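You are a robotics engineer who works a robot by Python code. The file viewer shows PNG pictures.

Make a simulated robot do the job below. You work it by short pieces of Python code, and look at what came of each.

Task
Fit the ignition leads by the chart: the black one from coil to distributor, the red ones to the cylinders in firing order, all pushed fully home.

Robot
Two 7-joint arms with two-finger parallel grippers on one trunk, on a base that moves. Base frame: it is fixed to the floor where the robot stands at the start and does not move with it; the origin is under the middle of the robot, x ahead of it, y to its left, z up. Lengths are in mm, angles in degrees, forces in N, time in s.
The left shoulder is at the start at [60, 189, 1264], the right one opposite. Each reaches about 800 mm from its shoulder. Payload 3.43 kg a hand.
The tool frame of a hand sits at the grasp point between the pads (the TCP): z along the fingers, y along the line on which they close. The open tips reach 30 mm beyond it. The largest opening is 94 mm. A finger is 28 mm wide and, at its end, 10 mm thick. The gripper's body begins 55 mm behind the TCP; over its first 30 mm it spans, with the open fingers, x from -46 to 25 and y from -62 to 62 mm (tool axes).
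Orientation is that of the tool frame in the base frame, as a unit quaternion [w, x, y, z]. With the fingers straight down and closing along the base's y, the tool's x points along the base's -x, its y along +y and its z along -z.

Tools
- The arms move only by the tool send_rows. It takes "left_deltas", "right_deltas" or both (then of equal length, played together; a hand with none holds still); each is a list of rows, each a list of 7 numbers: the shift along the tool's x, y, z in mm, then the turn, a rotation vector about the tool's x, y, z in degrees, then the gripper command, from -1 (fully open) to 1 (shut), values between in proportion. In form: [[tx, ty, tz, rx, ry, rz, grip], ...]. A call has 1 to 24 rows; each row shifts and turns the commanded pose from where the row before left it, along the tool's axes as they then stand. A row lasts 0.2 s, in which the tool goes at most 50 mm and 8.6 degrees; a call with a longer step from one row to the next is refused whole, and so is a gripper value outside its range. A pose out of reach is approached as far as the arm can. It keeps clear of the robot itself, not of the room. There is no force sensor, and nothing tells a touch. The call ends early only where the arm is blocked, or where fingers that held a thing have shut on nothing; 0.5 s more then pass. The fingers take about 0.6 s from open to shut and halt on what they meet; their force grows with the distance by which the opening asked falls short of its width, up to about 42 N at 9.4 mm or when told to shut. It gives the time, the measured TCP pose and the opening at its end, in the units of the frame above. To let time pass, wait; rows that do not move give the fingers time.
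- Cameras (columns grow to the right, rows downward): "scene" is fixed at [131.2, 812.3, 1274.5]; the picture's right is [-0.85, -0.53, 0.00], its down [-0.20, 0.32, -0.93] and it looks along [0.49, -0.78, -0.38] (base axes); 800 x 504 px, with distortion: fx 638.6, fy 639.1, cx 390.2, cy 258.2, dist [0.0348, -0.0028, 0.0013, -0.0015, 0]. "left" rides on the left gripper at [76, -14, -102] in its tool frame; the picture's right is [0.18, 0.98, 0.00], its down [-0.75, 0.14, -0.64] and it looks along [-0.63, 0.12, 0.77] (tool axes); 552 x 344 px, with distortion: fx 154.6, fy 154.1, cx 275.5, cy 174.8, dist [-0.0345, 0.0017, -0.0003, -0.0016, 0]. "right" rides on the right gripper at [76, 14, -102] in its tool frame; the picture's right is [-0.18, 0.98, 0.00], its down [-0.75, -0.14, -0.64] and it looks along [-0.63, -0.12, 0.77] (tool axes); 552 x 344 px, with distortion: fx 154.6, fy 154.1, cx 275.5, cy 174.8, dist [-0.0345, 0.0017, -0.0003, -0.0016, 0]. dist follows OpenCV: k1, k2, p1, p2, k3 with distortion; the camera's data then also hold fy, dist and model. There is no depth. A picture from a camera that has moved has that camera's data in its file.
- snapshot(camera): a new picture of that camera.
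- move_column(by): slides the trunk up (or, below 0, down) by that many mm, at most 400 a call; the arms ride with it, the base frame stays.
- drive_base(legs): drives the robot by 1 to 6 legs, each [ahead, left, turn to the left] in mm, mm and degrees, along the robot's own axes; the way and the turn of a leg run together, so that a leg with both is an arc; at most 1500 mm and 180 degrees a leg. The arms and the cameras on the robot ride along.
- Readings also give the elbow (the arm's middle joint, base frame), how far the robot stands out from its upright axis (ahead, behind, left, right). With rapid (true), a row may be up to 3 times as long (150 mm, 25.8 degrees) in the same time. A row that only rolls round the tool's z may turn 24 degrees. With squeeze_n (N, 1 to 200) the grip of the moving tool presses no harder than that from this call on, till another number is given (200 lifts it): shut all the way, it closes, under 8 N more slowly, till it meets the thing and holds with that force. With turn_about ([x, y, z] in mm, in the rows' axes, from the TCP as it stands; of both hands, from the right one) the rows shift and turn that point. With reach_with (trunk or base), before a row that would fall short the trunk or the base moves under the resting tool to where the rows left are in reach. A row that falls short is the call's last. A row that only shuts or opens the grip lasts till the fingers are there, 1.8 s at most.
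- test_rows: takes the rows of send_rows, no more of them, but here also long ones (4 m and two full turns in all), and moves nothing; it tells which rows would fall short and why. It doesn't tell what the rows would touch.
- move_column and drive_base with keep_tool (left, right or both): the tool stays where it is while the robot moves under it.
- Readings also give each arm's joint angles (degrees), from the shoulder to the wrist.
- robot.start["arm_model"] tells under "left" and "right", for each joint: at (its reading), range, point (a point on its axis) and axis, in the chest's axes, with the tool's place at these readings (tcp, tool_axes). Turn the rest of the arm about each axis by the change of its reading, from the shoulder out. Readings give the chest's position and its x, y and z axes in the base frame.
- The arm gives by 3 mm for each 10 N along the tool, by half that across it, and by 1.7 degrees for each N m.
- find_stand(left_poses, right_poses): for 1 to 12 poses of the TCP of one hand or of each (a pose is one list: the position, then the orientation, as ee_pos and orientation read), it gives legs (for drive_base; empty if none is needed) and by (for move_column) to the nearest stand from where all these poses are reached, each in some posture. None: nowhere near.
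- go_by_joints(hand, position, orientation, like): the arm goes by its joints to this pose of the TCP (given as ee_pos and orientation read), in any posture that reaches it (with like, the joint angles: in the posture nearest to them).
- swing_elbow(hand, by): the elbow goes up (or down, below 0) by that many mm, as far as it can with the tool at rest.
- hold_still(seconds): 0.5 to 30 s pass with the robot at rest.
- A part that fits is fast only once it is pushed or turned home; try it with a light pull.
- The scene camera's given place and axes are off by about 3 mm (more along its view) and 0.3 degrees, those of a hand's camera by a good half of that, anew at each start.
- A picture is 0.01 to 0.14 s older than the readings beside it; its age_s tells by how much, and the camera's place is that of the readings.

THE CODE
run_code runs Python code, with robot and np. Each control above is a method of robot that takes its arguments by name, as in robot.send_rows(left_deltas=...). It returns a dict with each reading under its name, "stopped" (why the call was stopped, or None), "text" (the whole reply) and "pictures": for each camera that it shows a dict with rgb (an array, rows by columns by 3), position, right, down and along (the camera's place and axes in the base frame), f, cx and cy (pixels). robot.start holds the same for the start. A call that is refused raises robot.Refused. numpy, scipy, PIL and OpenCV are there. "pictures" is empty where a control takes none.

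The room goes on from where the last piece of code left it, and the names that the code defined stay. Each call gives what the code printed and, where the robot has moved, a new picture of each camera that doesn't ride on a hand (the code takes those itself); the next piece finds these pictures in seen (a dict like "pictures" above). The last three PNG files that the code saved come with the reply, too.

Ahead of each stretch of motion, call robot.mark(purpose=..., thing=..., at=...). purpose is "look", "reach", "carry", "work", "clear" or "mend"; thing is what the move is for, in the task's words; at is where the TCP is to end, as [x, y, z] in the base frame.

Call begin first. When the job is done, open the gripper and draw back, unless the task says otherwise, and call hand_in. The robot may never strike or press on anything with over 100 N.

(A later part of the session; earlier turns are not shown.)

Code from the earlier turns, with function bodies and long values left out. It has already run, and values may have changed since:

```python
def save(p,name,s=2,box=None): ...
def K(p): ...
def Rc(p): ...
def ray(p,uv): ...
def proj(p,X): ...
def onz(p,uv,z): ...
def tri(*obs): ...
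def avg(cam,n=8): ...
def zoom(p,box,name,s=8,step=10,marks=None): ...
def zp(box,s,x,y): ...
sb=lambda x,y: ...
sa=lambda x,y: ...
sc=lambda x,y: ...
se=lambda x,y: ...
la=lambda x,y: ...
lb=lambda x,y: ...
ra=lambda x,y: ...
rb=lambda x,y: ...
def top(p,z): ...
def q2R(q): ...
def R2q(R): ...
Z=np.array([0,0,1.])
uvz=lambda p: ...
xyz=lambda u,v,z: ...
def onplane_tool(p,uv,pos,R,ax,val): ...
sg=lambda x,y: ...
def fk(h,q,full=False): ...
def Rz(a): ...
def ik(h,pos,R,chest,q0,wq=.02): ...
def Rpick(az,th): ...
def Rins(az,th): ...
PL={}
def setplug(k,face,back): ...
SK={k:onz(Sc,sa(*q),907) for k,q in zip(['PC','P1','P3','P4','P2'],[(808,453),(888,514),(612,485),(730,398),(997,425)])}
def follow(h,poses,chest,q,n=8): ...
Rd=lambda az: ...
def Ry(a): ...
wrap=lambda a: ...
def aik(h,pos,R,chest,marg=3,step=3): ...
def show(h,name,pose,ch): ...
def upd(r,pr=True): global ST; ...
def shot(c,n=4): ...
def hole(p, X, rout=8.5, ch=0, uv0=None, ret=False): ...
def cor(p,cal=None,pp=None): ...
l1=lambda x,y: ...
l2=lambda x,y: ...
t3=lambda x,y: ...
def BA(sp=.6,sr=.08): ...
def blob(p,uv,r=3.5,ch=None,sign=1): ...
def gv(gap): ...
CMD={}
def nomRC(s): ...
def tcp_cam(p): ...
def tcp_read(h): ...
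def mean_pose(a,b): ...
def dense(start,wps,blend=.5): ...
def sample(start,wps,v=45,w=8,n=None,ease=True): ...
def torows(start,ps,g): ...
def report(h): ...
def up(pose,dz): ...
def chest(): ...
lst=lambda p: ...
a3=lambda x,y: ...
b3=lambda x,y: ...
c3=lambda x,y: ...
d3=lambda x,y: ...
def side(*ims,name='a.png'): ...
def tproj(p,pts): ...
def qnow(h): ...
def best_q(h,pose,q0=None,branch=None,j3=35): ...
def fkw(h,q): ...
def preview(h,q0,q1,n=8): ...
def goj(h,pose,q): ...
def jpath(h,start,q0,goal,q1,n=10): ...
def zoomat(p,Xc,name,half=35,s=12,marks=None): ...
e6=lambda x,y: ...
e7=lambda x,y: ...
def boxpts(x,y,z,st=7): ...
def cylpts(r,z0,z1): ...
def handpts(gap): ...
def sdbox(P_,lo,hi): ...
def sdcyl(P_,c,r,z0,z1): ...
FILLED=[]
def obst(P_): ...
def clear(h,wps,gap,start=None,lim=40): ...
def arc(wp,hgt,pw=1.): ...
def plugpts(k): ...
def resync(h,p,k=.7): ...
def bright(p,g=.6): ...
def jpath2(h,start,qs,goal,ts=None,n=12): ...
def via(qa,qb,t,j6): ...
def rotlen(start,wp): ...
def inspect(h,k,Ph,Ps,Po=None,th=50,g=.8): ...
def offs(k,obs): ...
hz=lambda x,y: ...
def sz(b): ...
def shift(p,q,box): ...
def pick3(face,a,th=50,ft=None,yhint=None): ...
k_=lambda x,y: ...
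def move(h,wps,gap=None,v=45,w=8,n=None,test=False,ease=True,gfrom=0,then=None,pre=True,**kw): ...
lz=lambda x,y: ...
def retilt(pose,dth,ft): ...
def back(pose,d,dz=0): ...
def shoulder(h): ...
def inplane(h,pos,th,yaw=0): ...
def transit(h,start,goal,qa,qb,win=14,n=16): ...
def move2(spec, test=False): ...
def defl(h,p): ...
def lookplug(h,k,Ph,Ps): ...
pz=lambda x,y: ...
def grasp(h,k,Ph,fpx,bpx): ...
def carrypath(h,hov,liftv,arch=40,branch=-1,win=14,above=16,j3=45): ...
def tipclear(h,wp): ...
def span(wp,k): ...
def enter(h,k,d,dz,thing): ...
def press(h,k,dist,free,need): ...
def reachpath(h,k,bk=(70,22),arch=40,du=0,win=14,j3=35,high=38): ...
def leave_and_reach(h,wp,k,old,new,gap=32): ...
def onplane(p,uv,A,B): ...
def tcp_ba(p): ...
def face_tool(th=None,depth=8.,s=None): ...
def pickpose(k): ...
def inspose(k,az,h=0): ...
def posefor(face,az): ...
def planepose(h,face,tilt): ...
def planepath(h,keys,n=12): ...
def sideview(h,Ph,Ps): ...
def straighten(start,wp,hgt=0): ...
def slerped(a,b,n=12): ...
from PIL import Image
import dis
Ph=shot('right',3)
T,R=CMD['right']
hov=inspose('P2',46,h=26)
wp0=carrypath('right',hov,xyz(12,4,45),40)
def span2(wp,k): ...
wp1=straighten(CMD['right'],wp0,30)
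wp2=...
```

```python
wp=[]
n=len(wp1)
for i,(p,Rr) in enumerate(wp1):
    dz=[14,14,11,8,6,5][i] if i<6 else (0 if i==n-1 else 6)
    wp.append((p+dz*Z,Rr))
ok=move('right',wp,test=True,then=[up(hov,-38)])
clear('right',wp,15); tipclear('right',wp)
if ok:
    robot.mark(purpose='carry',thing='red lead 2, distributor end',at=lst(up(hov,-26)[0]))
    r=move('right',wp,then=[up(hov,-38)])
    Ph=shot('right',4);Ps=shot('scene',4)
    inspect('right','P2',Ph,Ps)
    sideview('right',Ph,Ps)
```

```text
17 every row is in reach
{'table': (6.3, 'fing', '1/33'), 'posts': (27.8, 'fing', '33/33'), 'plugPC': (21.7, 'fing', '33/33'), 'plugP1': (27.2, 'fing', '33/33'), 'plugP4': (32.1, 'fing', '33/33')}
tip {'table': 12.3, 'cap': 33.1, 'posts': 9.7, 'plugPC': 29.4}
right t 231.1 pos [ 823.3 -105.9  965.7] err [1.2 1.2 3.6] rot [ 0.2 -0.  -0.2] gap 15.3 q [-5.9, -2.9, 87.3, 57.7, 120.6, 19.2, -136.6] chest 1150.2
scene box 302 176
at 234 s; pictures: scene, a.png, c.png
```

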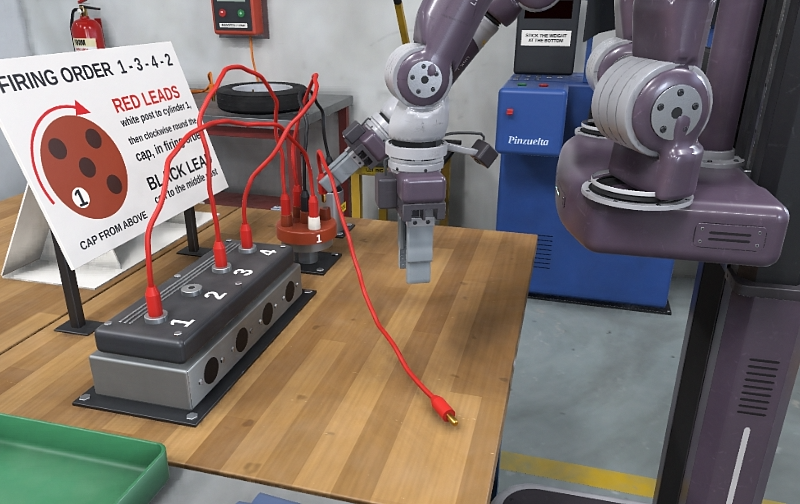

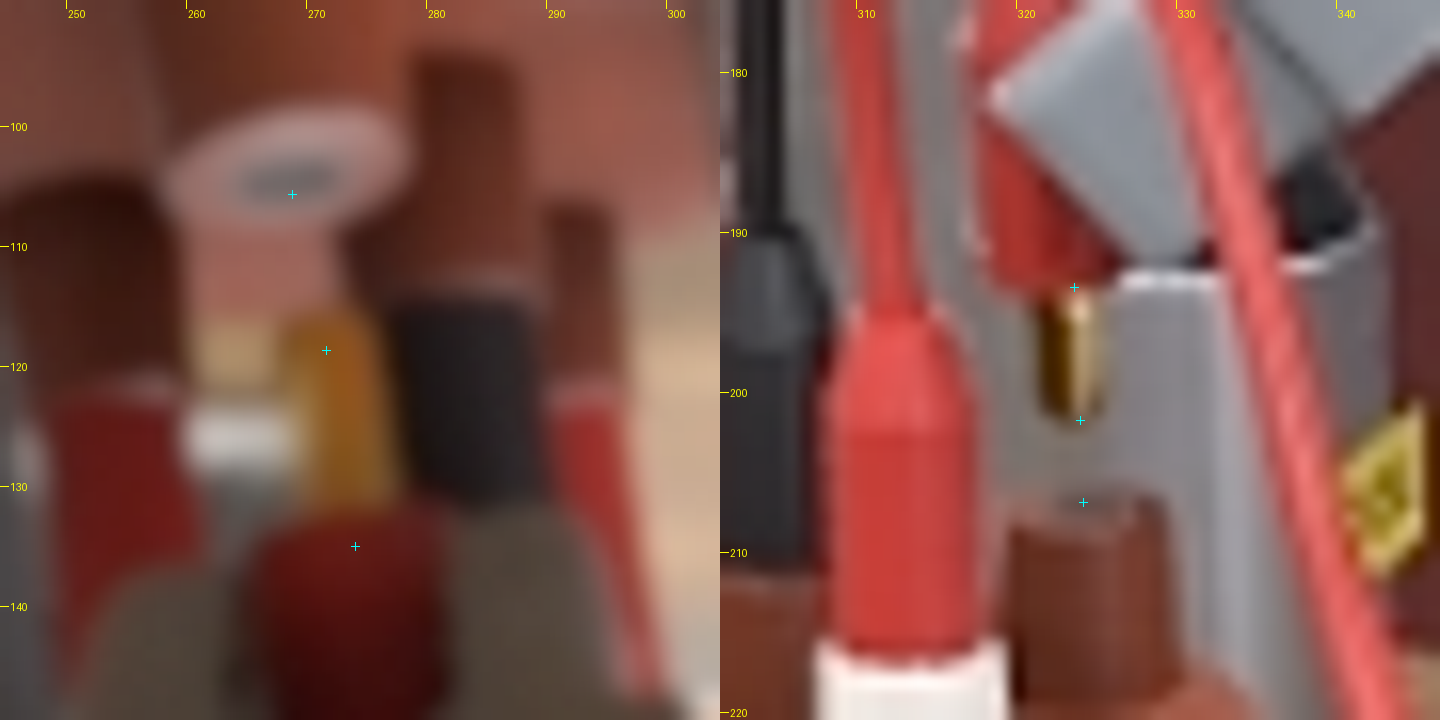

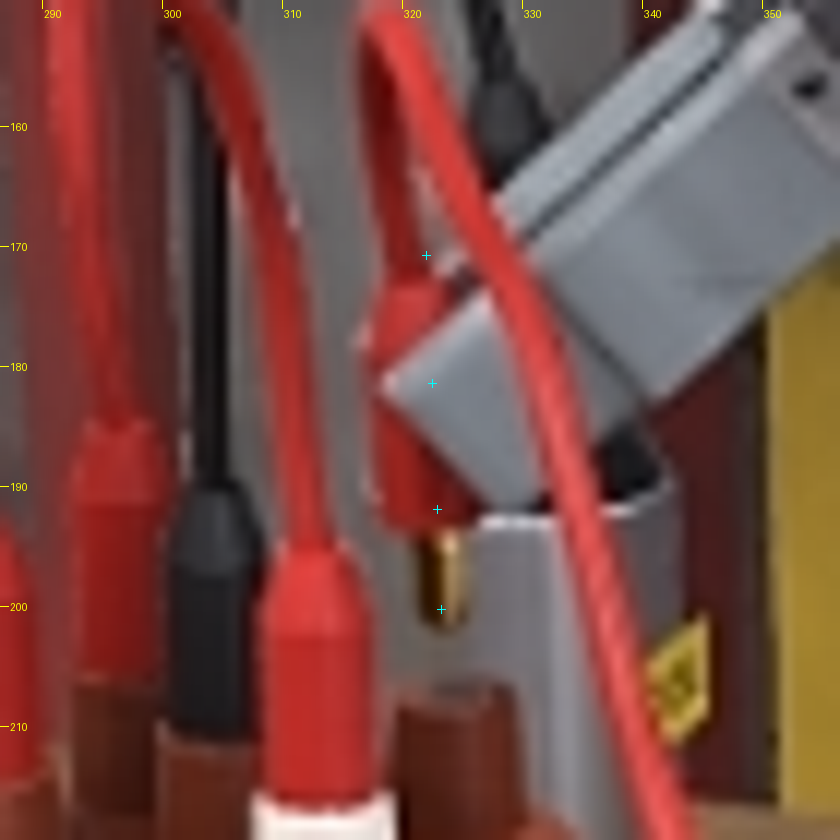

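```python
Ph=shot('right',4);Ps=shot('scene',4)
inspect('right','P2',Ph,Ps)
sideview('right',Ph,Ps)
f,a_=face_tool()
p2=retilt(CMD['right'],3,f+16*a_)
print(CMD['right'][1][:,2].tolist(),p2[1][:,2].tolist(),p2[0]-CMD['right'][0])
print(move('right',[up(p2,-4)],test=True,then=[up(p2,-20),up(p2,-42)]))
print([ (j['range']) for j in robot.start['arm_model']['right']['joints']] if 'joints' in robot.start['arm_model']['right'] else robot.start['arm_model']['right'].keys())
print(tcp_cam(Ph)[0]-CMD['right'][0], defl('right',Ph))
```

```text
scene box 302 176
[0.5321391845561995, 0.551046256763739, -0.6427876096865395] [0.5547788420001427, 0.5744903083407765, -0.6018150231520484] [-1.7 -1.7 -1.3]
2 every row is in reach
True
dict_keys(['at', 'range', 'point', 'axis', 'slides', 'tcp', 'tool_axes'])
[-0.4  1.4  2.5] 3.0693861613037825
at 234 s; pictures: scene, a.png, c.png
```

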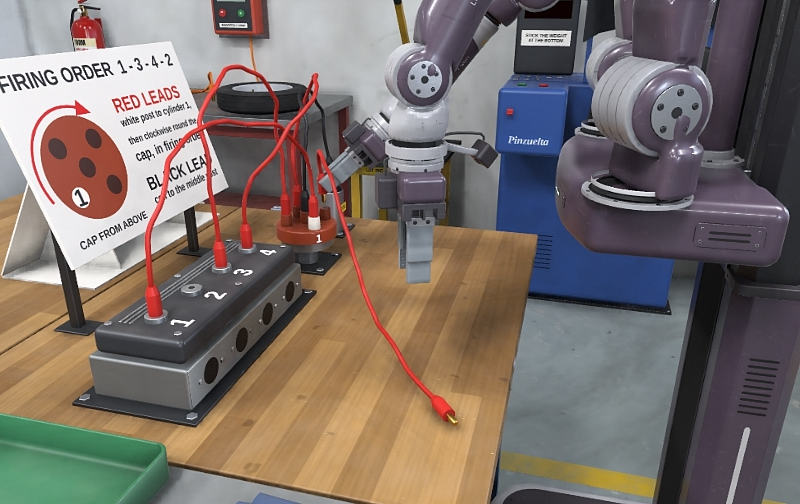

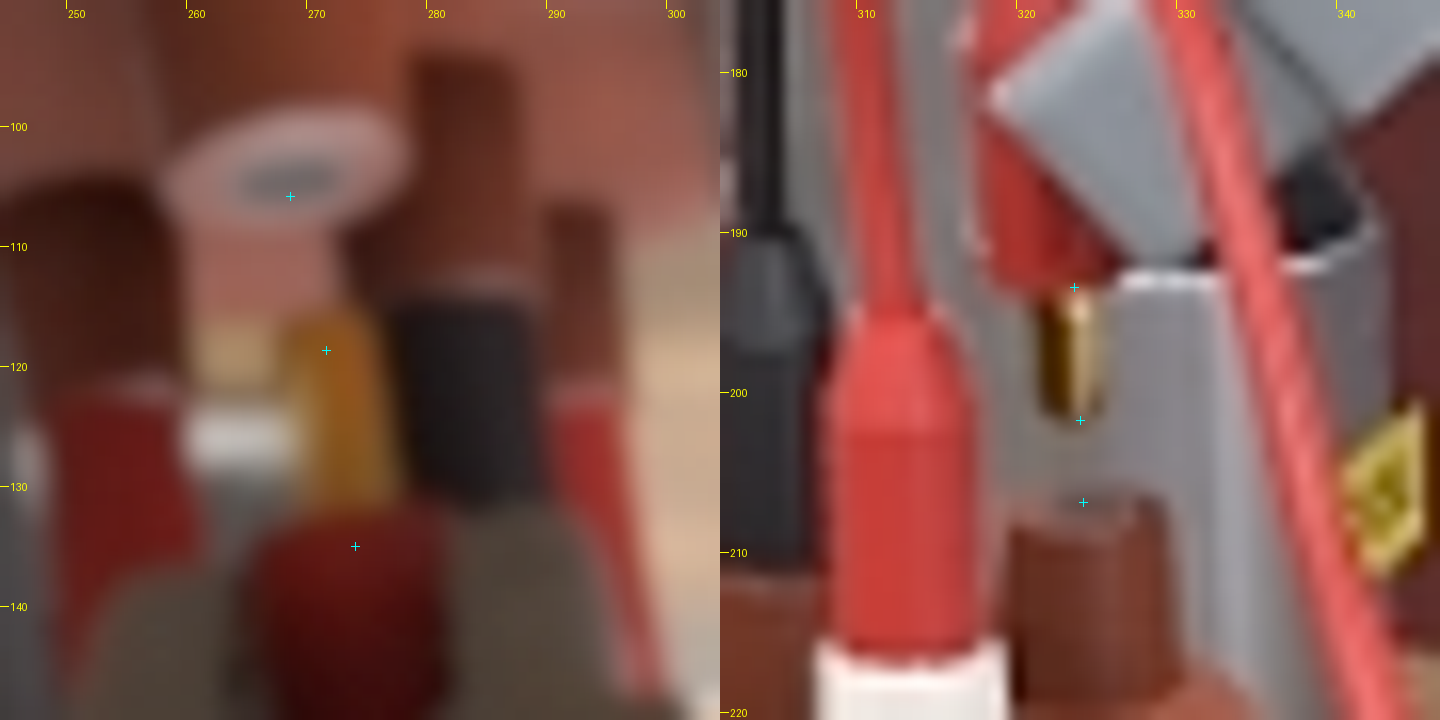

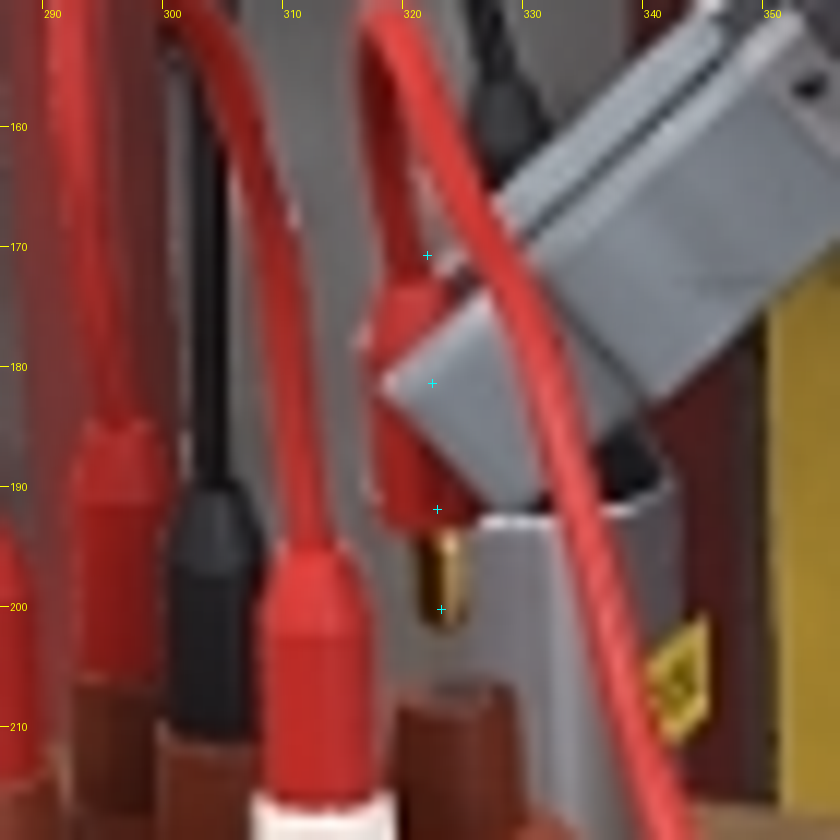

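```python
s_=sz((302,176))
d=offs('P2',[(Ph,hz(326,308),hz(290,178)),(Ps,s_(1075,428),s_(1086,503))])
r=move('right',[(p2[0]+d-4*Z,p2[1])],v=5,w=1.5,pre=False)
Ph=shot('right',4);Ps=shot('scene',4)
inspect('right','P2',Ph,Ps)
sideview('right',Ph,Ps)
print(tcp_cam(Ph)[0]-CMD['right'][0], defl('right',Ph))
```

```text
lateral [-1.39, -0.91] shift [0.16, -1.69]
right t 234.8 pos [ 822.2 -111.2  957.9] err [ 1.7 -0.6  1.1] rot [-0.1 -0.1  0.1] gap 15.3 q [-4.7, -1.7, 88.9, 58.2, 129.9, 24.3, -146.9] chest 1153.4
scene box 302 176
[-0.6 -2.1  1.4] 1.2385211440167723
at 240 s; pictures: scene, a.png, c.png
```

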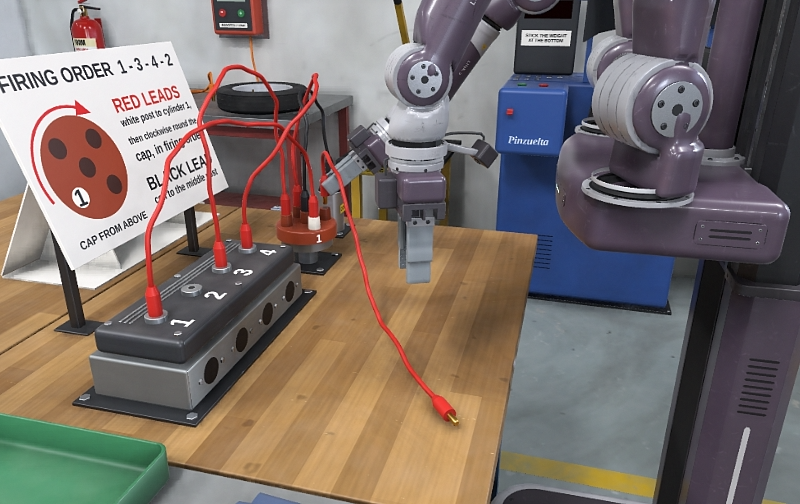

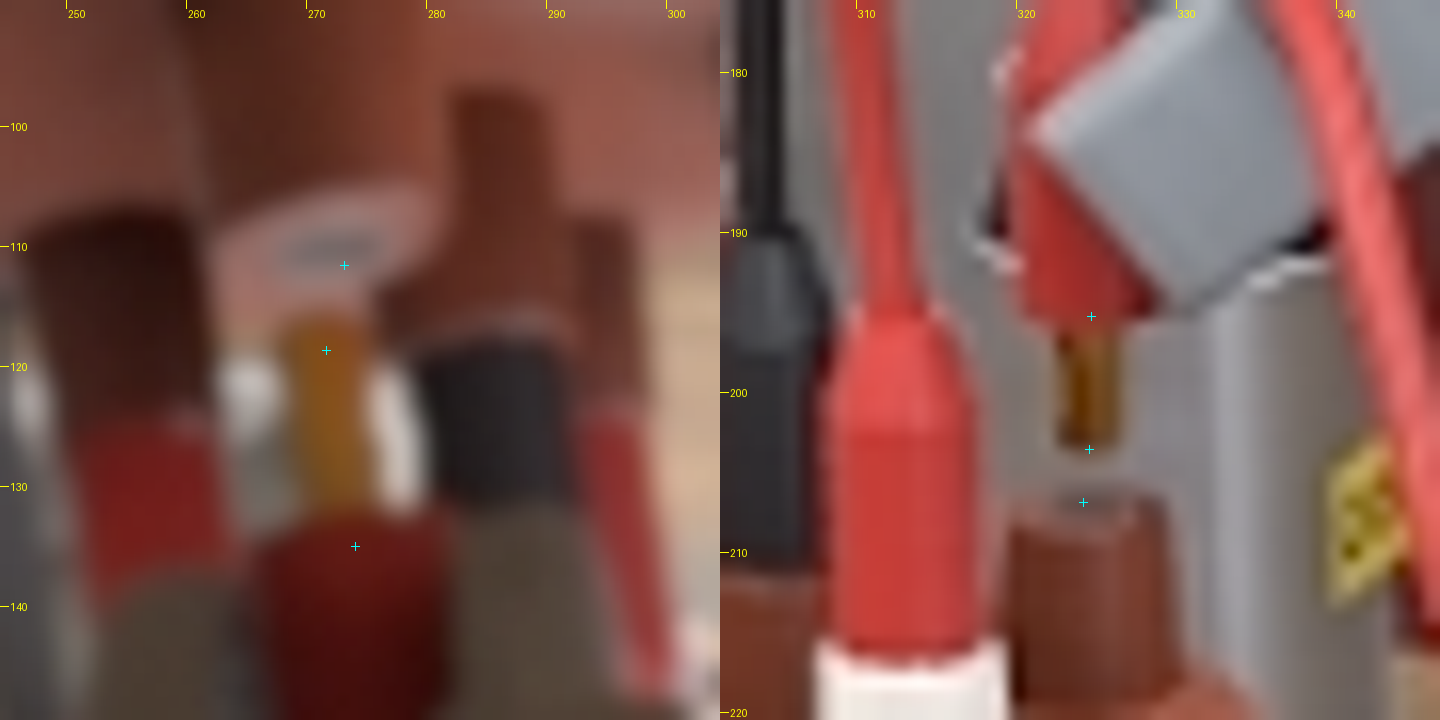

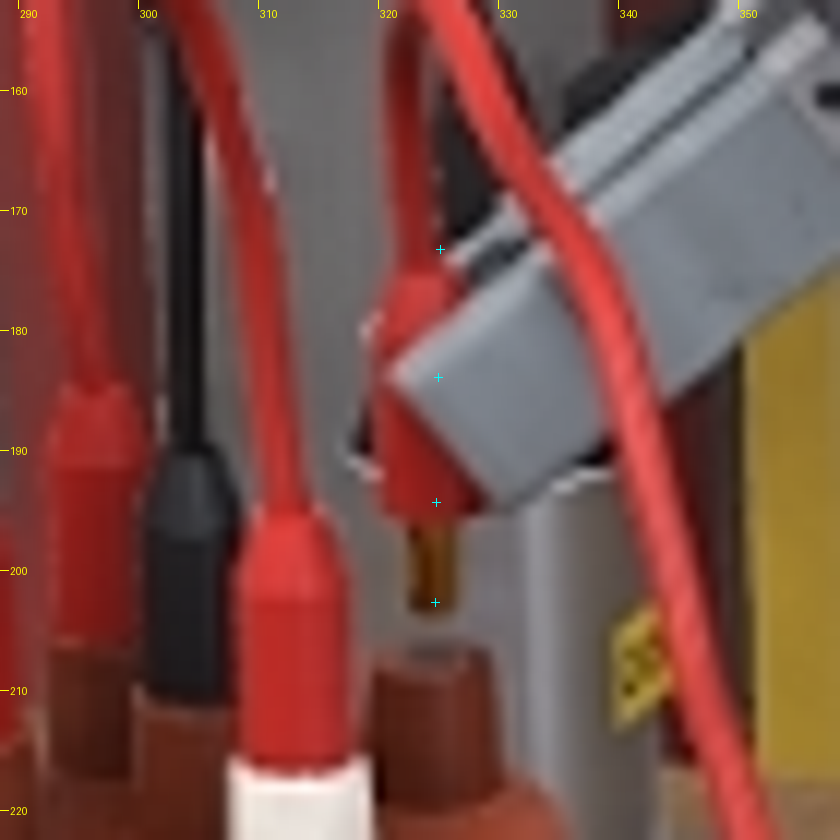

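```python
print(robot.start['arm_model']['right']['range'])
d=offs('P2',[(Ph,hz(324,311),hz(329,248)),(Ps,s_(1089,455),s_(1086,503))])
P2_=shot('right',1)
print(tcp_cam(P2_)[0]-tcp_cam(Ph)[0])
r=robot.snapshot(camera='right')
print(r['text'][:1500])
print(move('right',[up(CMD['right'],-12)],test=True,then=[up(CMD['right'],-25),up(CMD['right'],-38)]))
```

```text
[[-129.0, 129.0], [-18.0, 155.0], [-26.0, 95.0], [2.0, 147.0], [-164.0, 164.0], [-115.0, 55.0], [-172.0, 172.0]]
lateral [1.16, 0.57] shift [-0.29, 1.3]
[ 0.  -0.1  0. ]
taken
2 every row is in reach
True
at 240 s; pictures: scene
```

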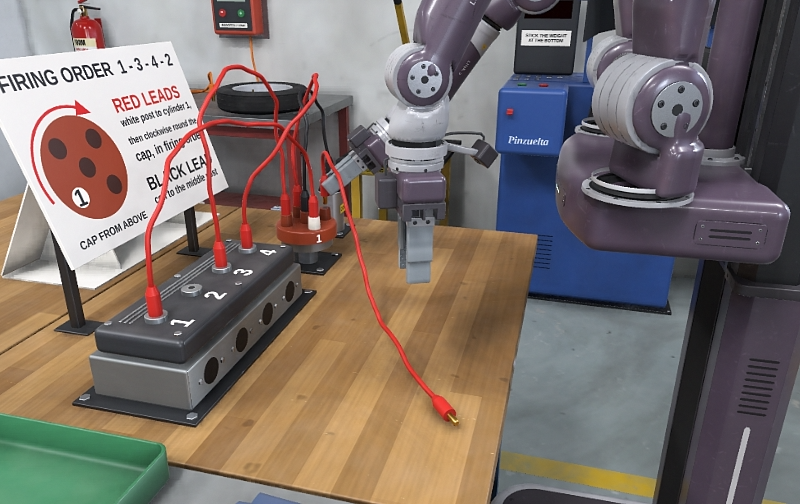

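```python
free=defl('right',Ph)
a,s=enter('right','P2',0.8*d,12.4,'red lead 2, distributor end')
print(defl('right',a)-free)
inspect('right','P2',a,s)
```

```text
right t 240.8 pos [ 820.6 -109.4  947.2] err [0.3 0.1 2.8] rot [-0.  -0.5  0. ] gap 15.3 q [-5.0, 1.0, 86.4, 60.4, 134.6, 26.0, -151.8] chest 1149.0
[-0.6  1.4  4.1]
2.186746081124056
scene box 302 176
at 241 s; pictures: scene, a.png
```

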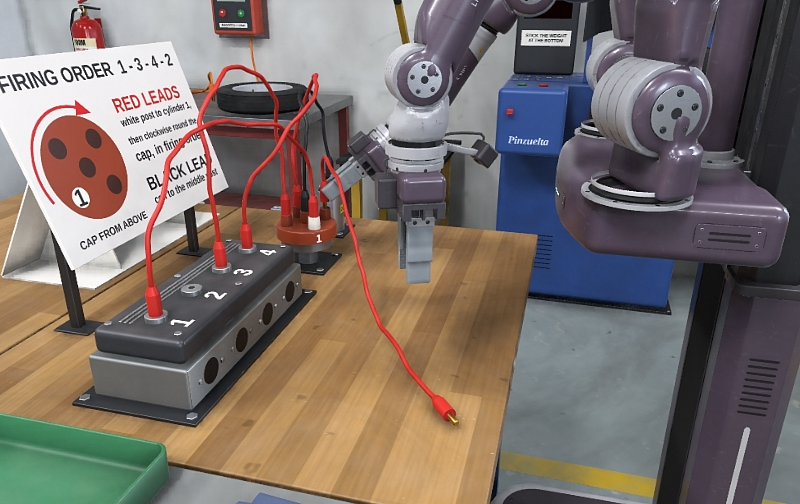

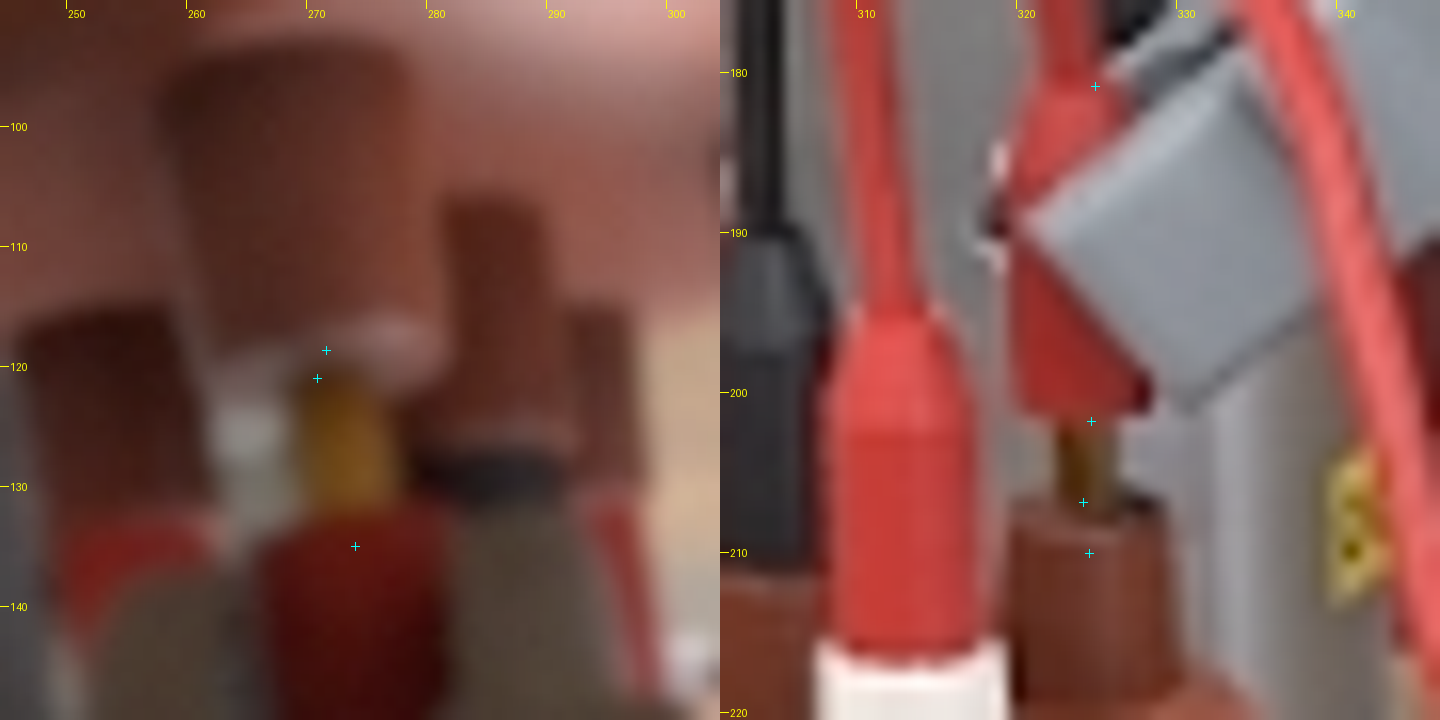

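```python
a,b,s=press('right','P2',21.5,free,11.2)
```

```text
right t 242.3 pos [ 819.2 -109.   933.7] err [-1.6  0.  10.8] rot [-0.1 -1.3 -0.1] gap 15.3 q [-4.9, 5.4, 85.3, 59.9, 138.9, 28.8, -156.6] chest 1151.2
give 10.5 travel 13.2
right t 243.3 pos [ 820.4 -109.6  935.2] err [ 0.1 -0.1 -0.2] rot [-0.2 -0.1  0. ] gap 15.3 q [-5.0, 4.7, 84.4, 61.0, 137.6, 27.6, -155.1] chest 1150.9
pull -1.7 (0.0, 0.5, 0.993)
scene box 302 176
at 243 s; pictures: scene, b.png, a.png
```

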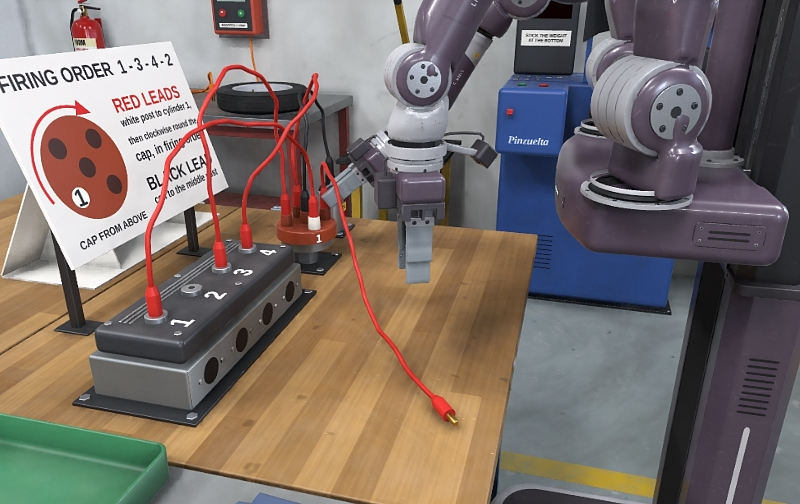

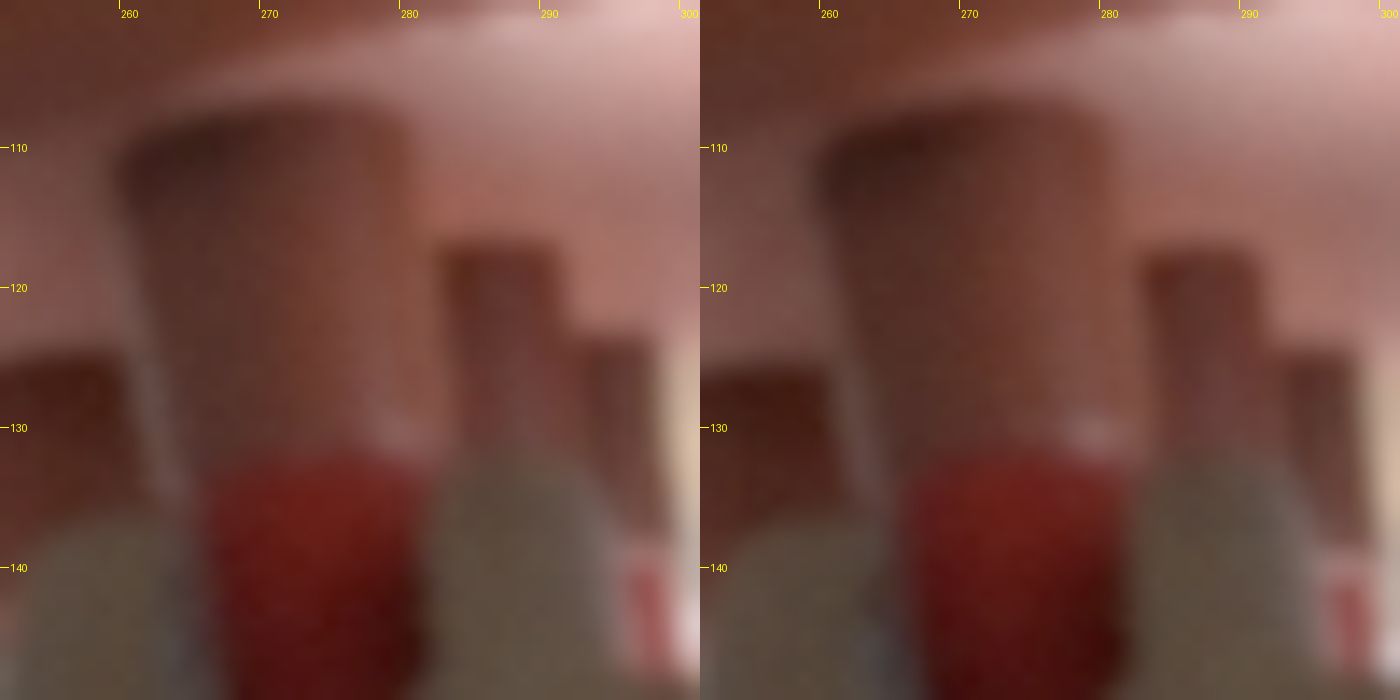

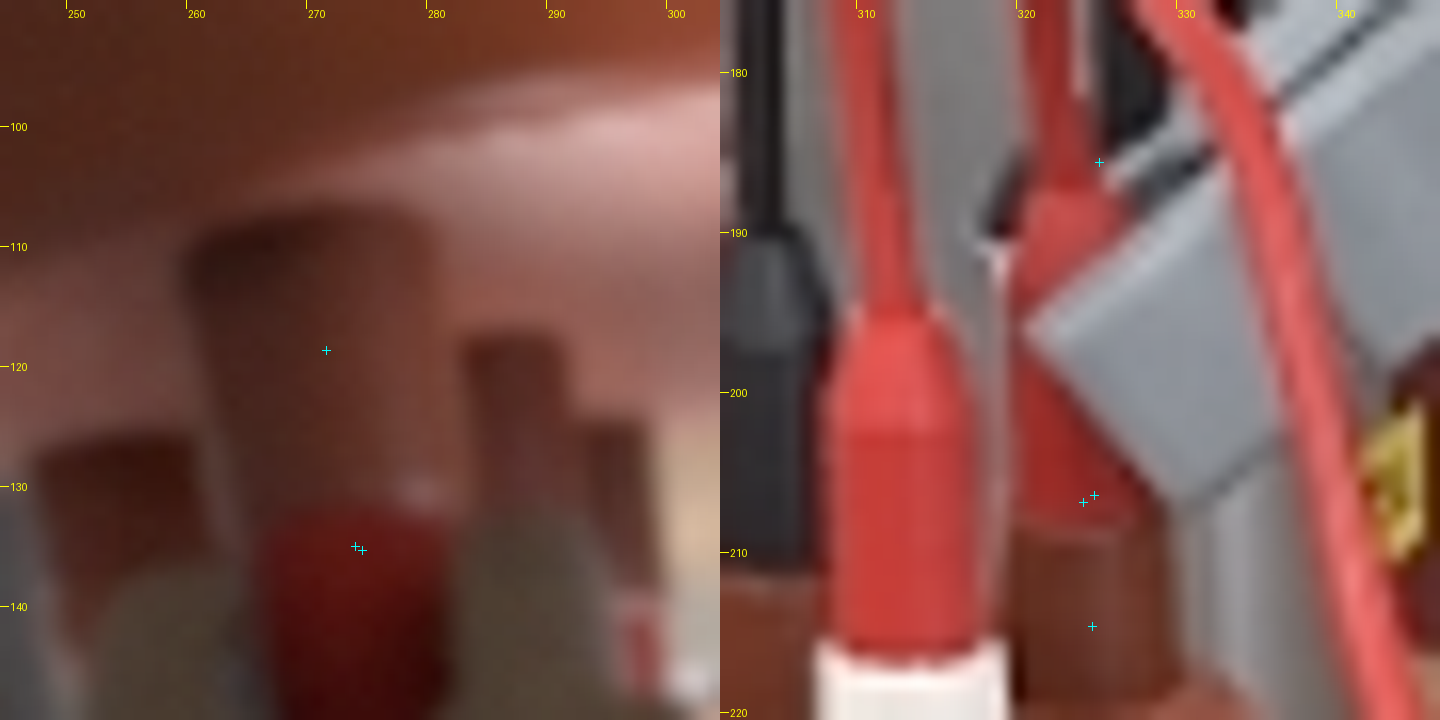

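```python
FILLED.append('P2') if isinstance(FILLED,list) else FILLED.add('P2')
base=up(CMD['right'],-1.8)
r1=back(base,70,22)
r2=back(retilt(base,-8,f),170,75)
wpR=[r1,r2]
print(uvz(r2[0]))
print(move('right',wpR,gap=32,test=True)); clear('right',wpR,30)
Pl=shot('left',3);Ps=shot('scene',3)
zoomat_=None
Image.fromarray(np.asarray(Pl['rgb']).astype(np.uint8)).resize((1656,1032),Image.LANCZOS).save('h.png')
Image.fromarray(np.asarray(Ps['rgb']).astype(np.uint8)).crop((415,380,475,440)).resize((960,960),Image.BICUBIC).save('s.png')
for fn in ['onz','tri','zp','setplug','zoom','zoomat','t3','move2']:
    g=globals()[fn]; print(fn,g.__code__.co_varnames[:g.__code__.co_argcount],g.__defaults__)
```

```text
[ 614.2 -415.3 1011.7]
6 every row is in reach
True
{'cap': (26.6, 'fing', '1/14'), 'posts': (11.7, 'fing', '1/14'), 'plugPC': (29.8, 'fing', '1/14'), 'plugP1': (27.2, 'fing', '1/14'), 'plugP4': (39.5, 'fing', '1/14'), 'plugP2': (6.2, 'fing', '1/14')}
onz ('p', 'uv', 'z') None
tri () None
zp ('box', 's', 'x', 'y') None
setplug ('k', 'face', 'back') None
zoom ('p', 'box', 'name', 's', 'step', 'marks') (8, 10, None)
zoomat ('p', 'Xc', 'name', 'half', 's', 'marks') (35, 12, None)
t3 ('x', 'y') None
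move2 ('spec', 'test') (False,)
at 243 s; pictures: scene, h.png, s.png
```

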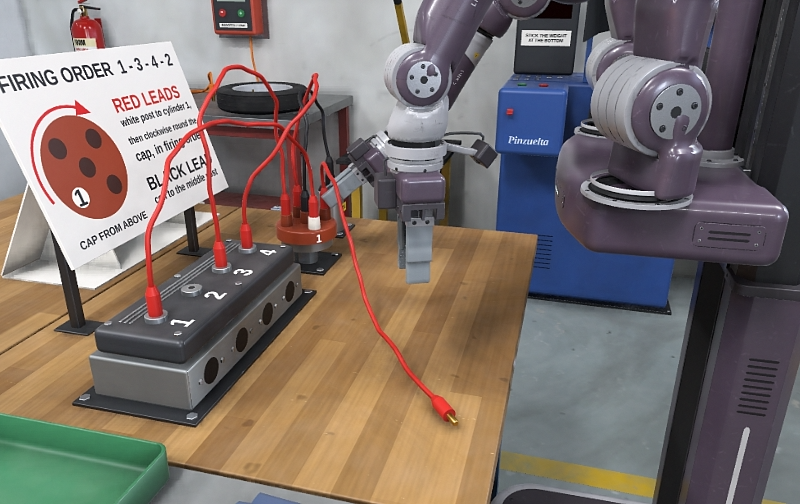

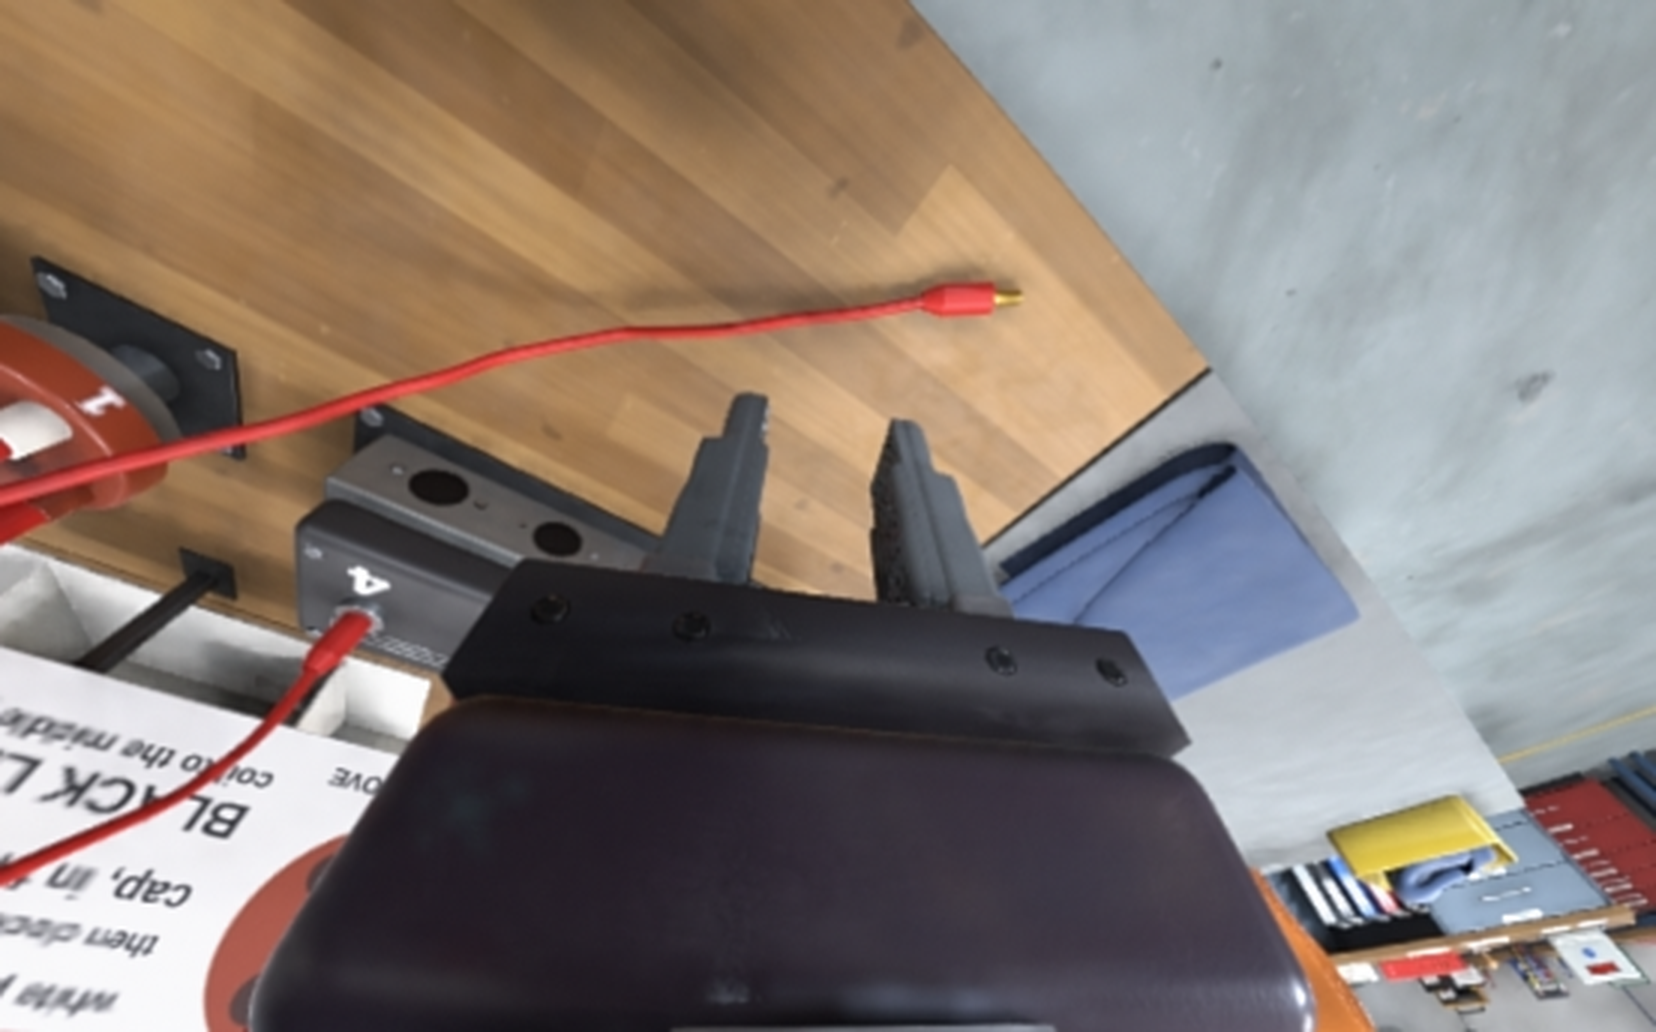

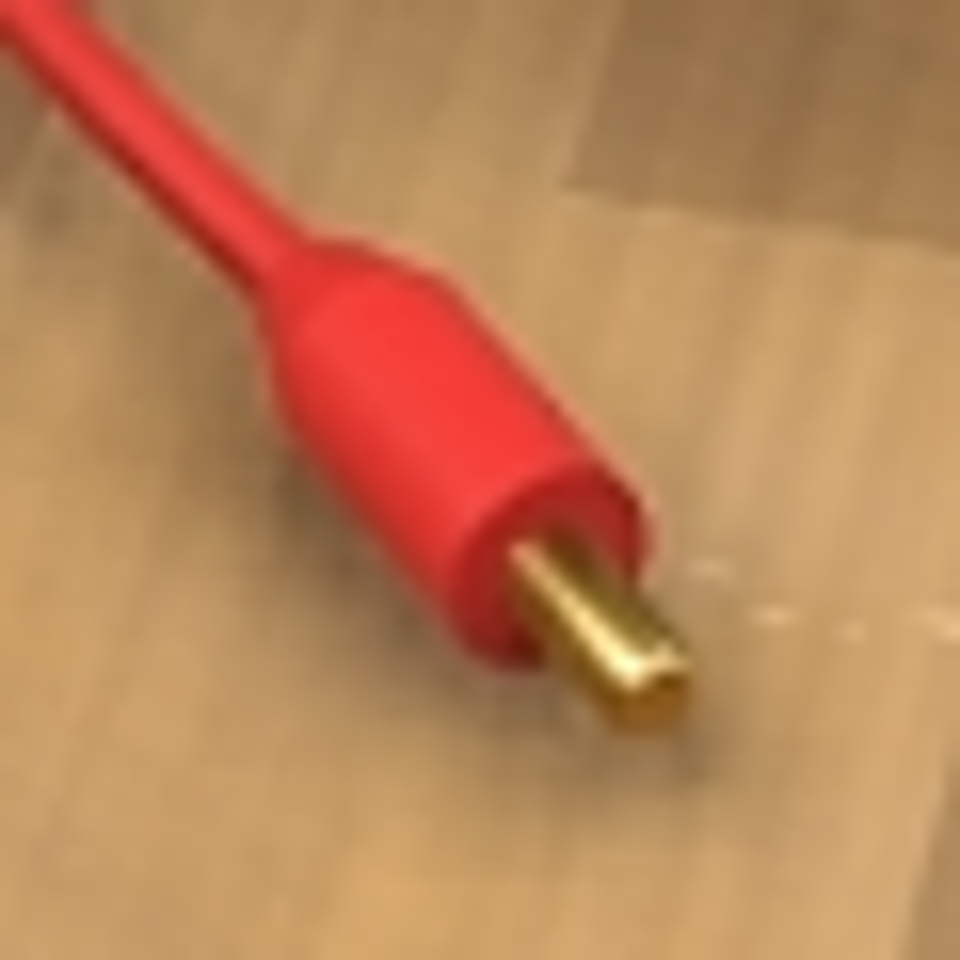

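```python
robot.mark(purpose='clear',thing='red lead 2, distributor end',at=lst(r2[0]))
move('right',[base],gap=28,n=2)
move('right',wpR,gap=60,gfrom=3,v=35)
Pl=shot('left',4);Ps=shot('scene',4)
A=Image.fromarray(np.asarray(Pl['rgb']).astype(np.uint8)).crop((295,75,345,125)).resize((800,800),Image.BICUBIC)
B=Image.fromarray(np.asarray(Ps['rgb']).astype(np.uint8)).crop((420,385,470,435)).resize((800,800),Image.BICUBIC)
W=Image.new('RGB',(1600,800));W.paste(A,(0,0));W.paste(B,(800,0));W.save('a.png')
Pr=shot('right',4)
Image.fromarray(np.asarray(Pr['rgb']).astype(np.uint8)).rotate(180).resize((1656,1032),Image.LANCZOS).save('h.png')
dis.dis(tri)
```

```text
right t 244.3 pos [ 819.7 -108.4  937.3] err [-0.6  1.1  3.7] rot [-0.2  0.1  0.2] gap 27.9 q [-5.0, 4.8, 84.2, 61.2, 137.3, 27.4, -154.8] chest 1150.4
right t 246.2 pos [ 705.5 -231.  1013.8] err [ 0.3 -2.3  2.1] rot [-0.1 -0.1 -0.1] gap 60.0 q [11.1, -19.0, 61.1, 117.2, 121.0, 31.2, -154.8] chest 1153.9
  14           RESUME                   0

  15           LOAD_GLOBAL              0 (np)
               LOAD_ATTR                3 (zeros + NULL|self)
               LOAD_CONST               1 ((3, 3))
               CALL                     1
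               STORE_FAST               1 (A)
               LOAD_GLOBAL              0 (np)
               LOAD_ATTR                3 (zeros + NULL|self)
               LOAD_CONST               2 (3)
               CALL                     1
               STORE_FAST               2 (b)
               BUILD_LIST               0
               STORE_FAST               3 (L)

  16           LOAD_FAST                0 (obs)
               GET_ITER
       L1:     FOR_ITER                88 (to L2)
               UNPACK_SEQUENCE          2
               STORE_FAST_STORE_FAST   69 (p, uv)

  17           LOAD_GLOBAL              5 (ray + NULL)
               LOAD_FAST_LOAD_FAST     69 (p, uv)
               CALL                     2
               UNPACK_SEQUENCE          2
               STORE_FAST_STORE_FAST  103 (o, d)
               LOAD_GLOBAL              0 (np)
               LOAD_ATTR                7 (eye + NULL|self)
               LOAD_CONST               2 (3)
               CALL                     1
               LOAD_GLOBAL              0 (np)
               LOAD_ATTR                9 (outer + NULL|self)
               LOAD_FAST_LOAD_FAST    119 (d, d)
               CALL                     2
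               BINARY_OP               10 (-)
               STORE_FAST_LOAD_FAST   129 (M, A)
               LOAD_FAST                8 (M)
               BINARY_OP               13 (+=)
               STORE_FAST_LOAD_FAST    18 (A, b)
               LOAD_FAST_LOAD_FAST    134 (M, o)
               BINARY_OP                4 (@)
               BINARY_OP               13 (+=)
               STORE_FAST_LOAD_FAST    35 (b, L)
               LOAD_ATTR               11 (append + NULL|self)
               LOAD_FAST_LOAD_FAST    104 (o, M)
               BUILD_TUPLE              2
               CALL                     1
               POP_TOP
               JUMP_BACKWARD           90 (to L1)

  16   L2:     END_FOR
               POP_TOP

  18           LOAD_GLOBAL              0 (np)
               LOAD_ATTR               12 (linalg)
               LOAD_ATTR               15 (solve + NULL|self)
               LOAD_FAST_LOAD_FAST     18 (A, b)
               CALL                     2
               STORE_FAST               9 (X)

  19           LOAD_FAST_LOAD_FAST    147 (X, L)
               GET_ITER
               LOAD_FAST_AND_CLEAR      6 (o)
               LOAD_FAST_AND_CLEAR      8 (M)
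               SWAP                     3
       L3:     BUILD_LIST               0
               SWAP                     2
               GET_ITER
       L4:     FOR_ITER                60 (to L5)
               UNPACK_SEQUENCE          2
               STORE_FAST_STORE_FAST  104 (o, M)
               LOAD_GLOBAL             17 (round + NULL)
               LOAD_GLOBAL             19 (float + NULL)
               LOAD_GLOBAL              0 (np)
               LOAD_ATTR               12 (linalg)
               LOAD_ATTR               21 (norm + NULL|self)
               LOAD_FAST_LOAD_FAST    137 (M, X)
               LOAD_FAST                6 (o)
               BINARY_OP               10 (-)
               BINARY_OP                4 (@)
               CALL                     1
               CALL                     1
               LOAD_CONST               3 (1)
               CALL                     2
               LIST_APPEND              2
               JUMP_BACKWARD           62 (to L4)
       L5:     END_FOR
               POP_TOP
       L6:     SWAP                     3
               STORE_FAST               8 (M)
               STORE_FAST               6 (o)
               BUILD_TUPLE              2
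               RETURN_VALUE

  --   L7:     SWAP                     2
               POP_TOP

  19           SWAP                     3
               STORE_FAST               8 (M)
               STORE_FAST               6 (o)
               RERAISE                  0
ExceptionTable:
  L3 to L6 -> L7 [4]
at 246 s; pictures: scene, a.png, h.png
```

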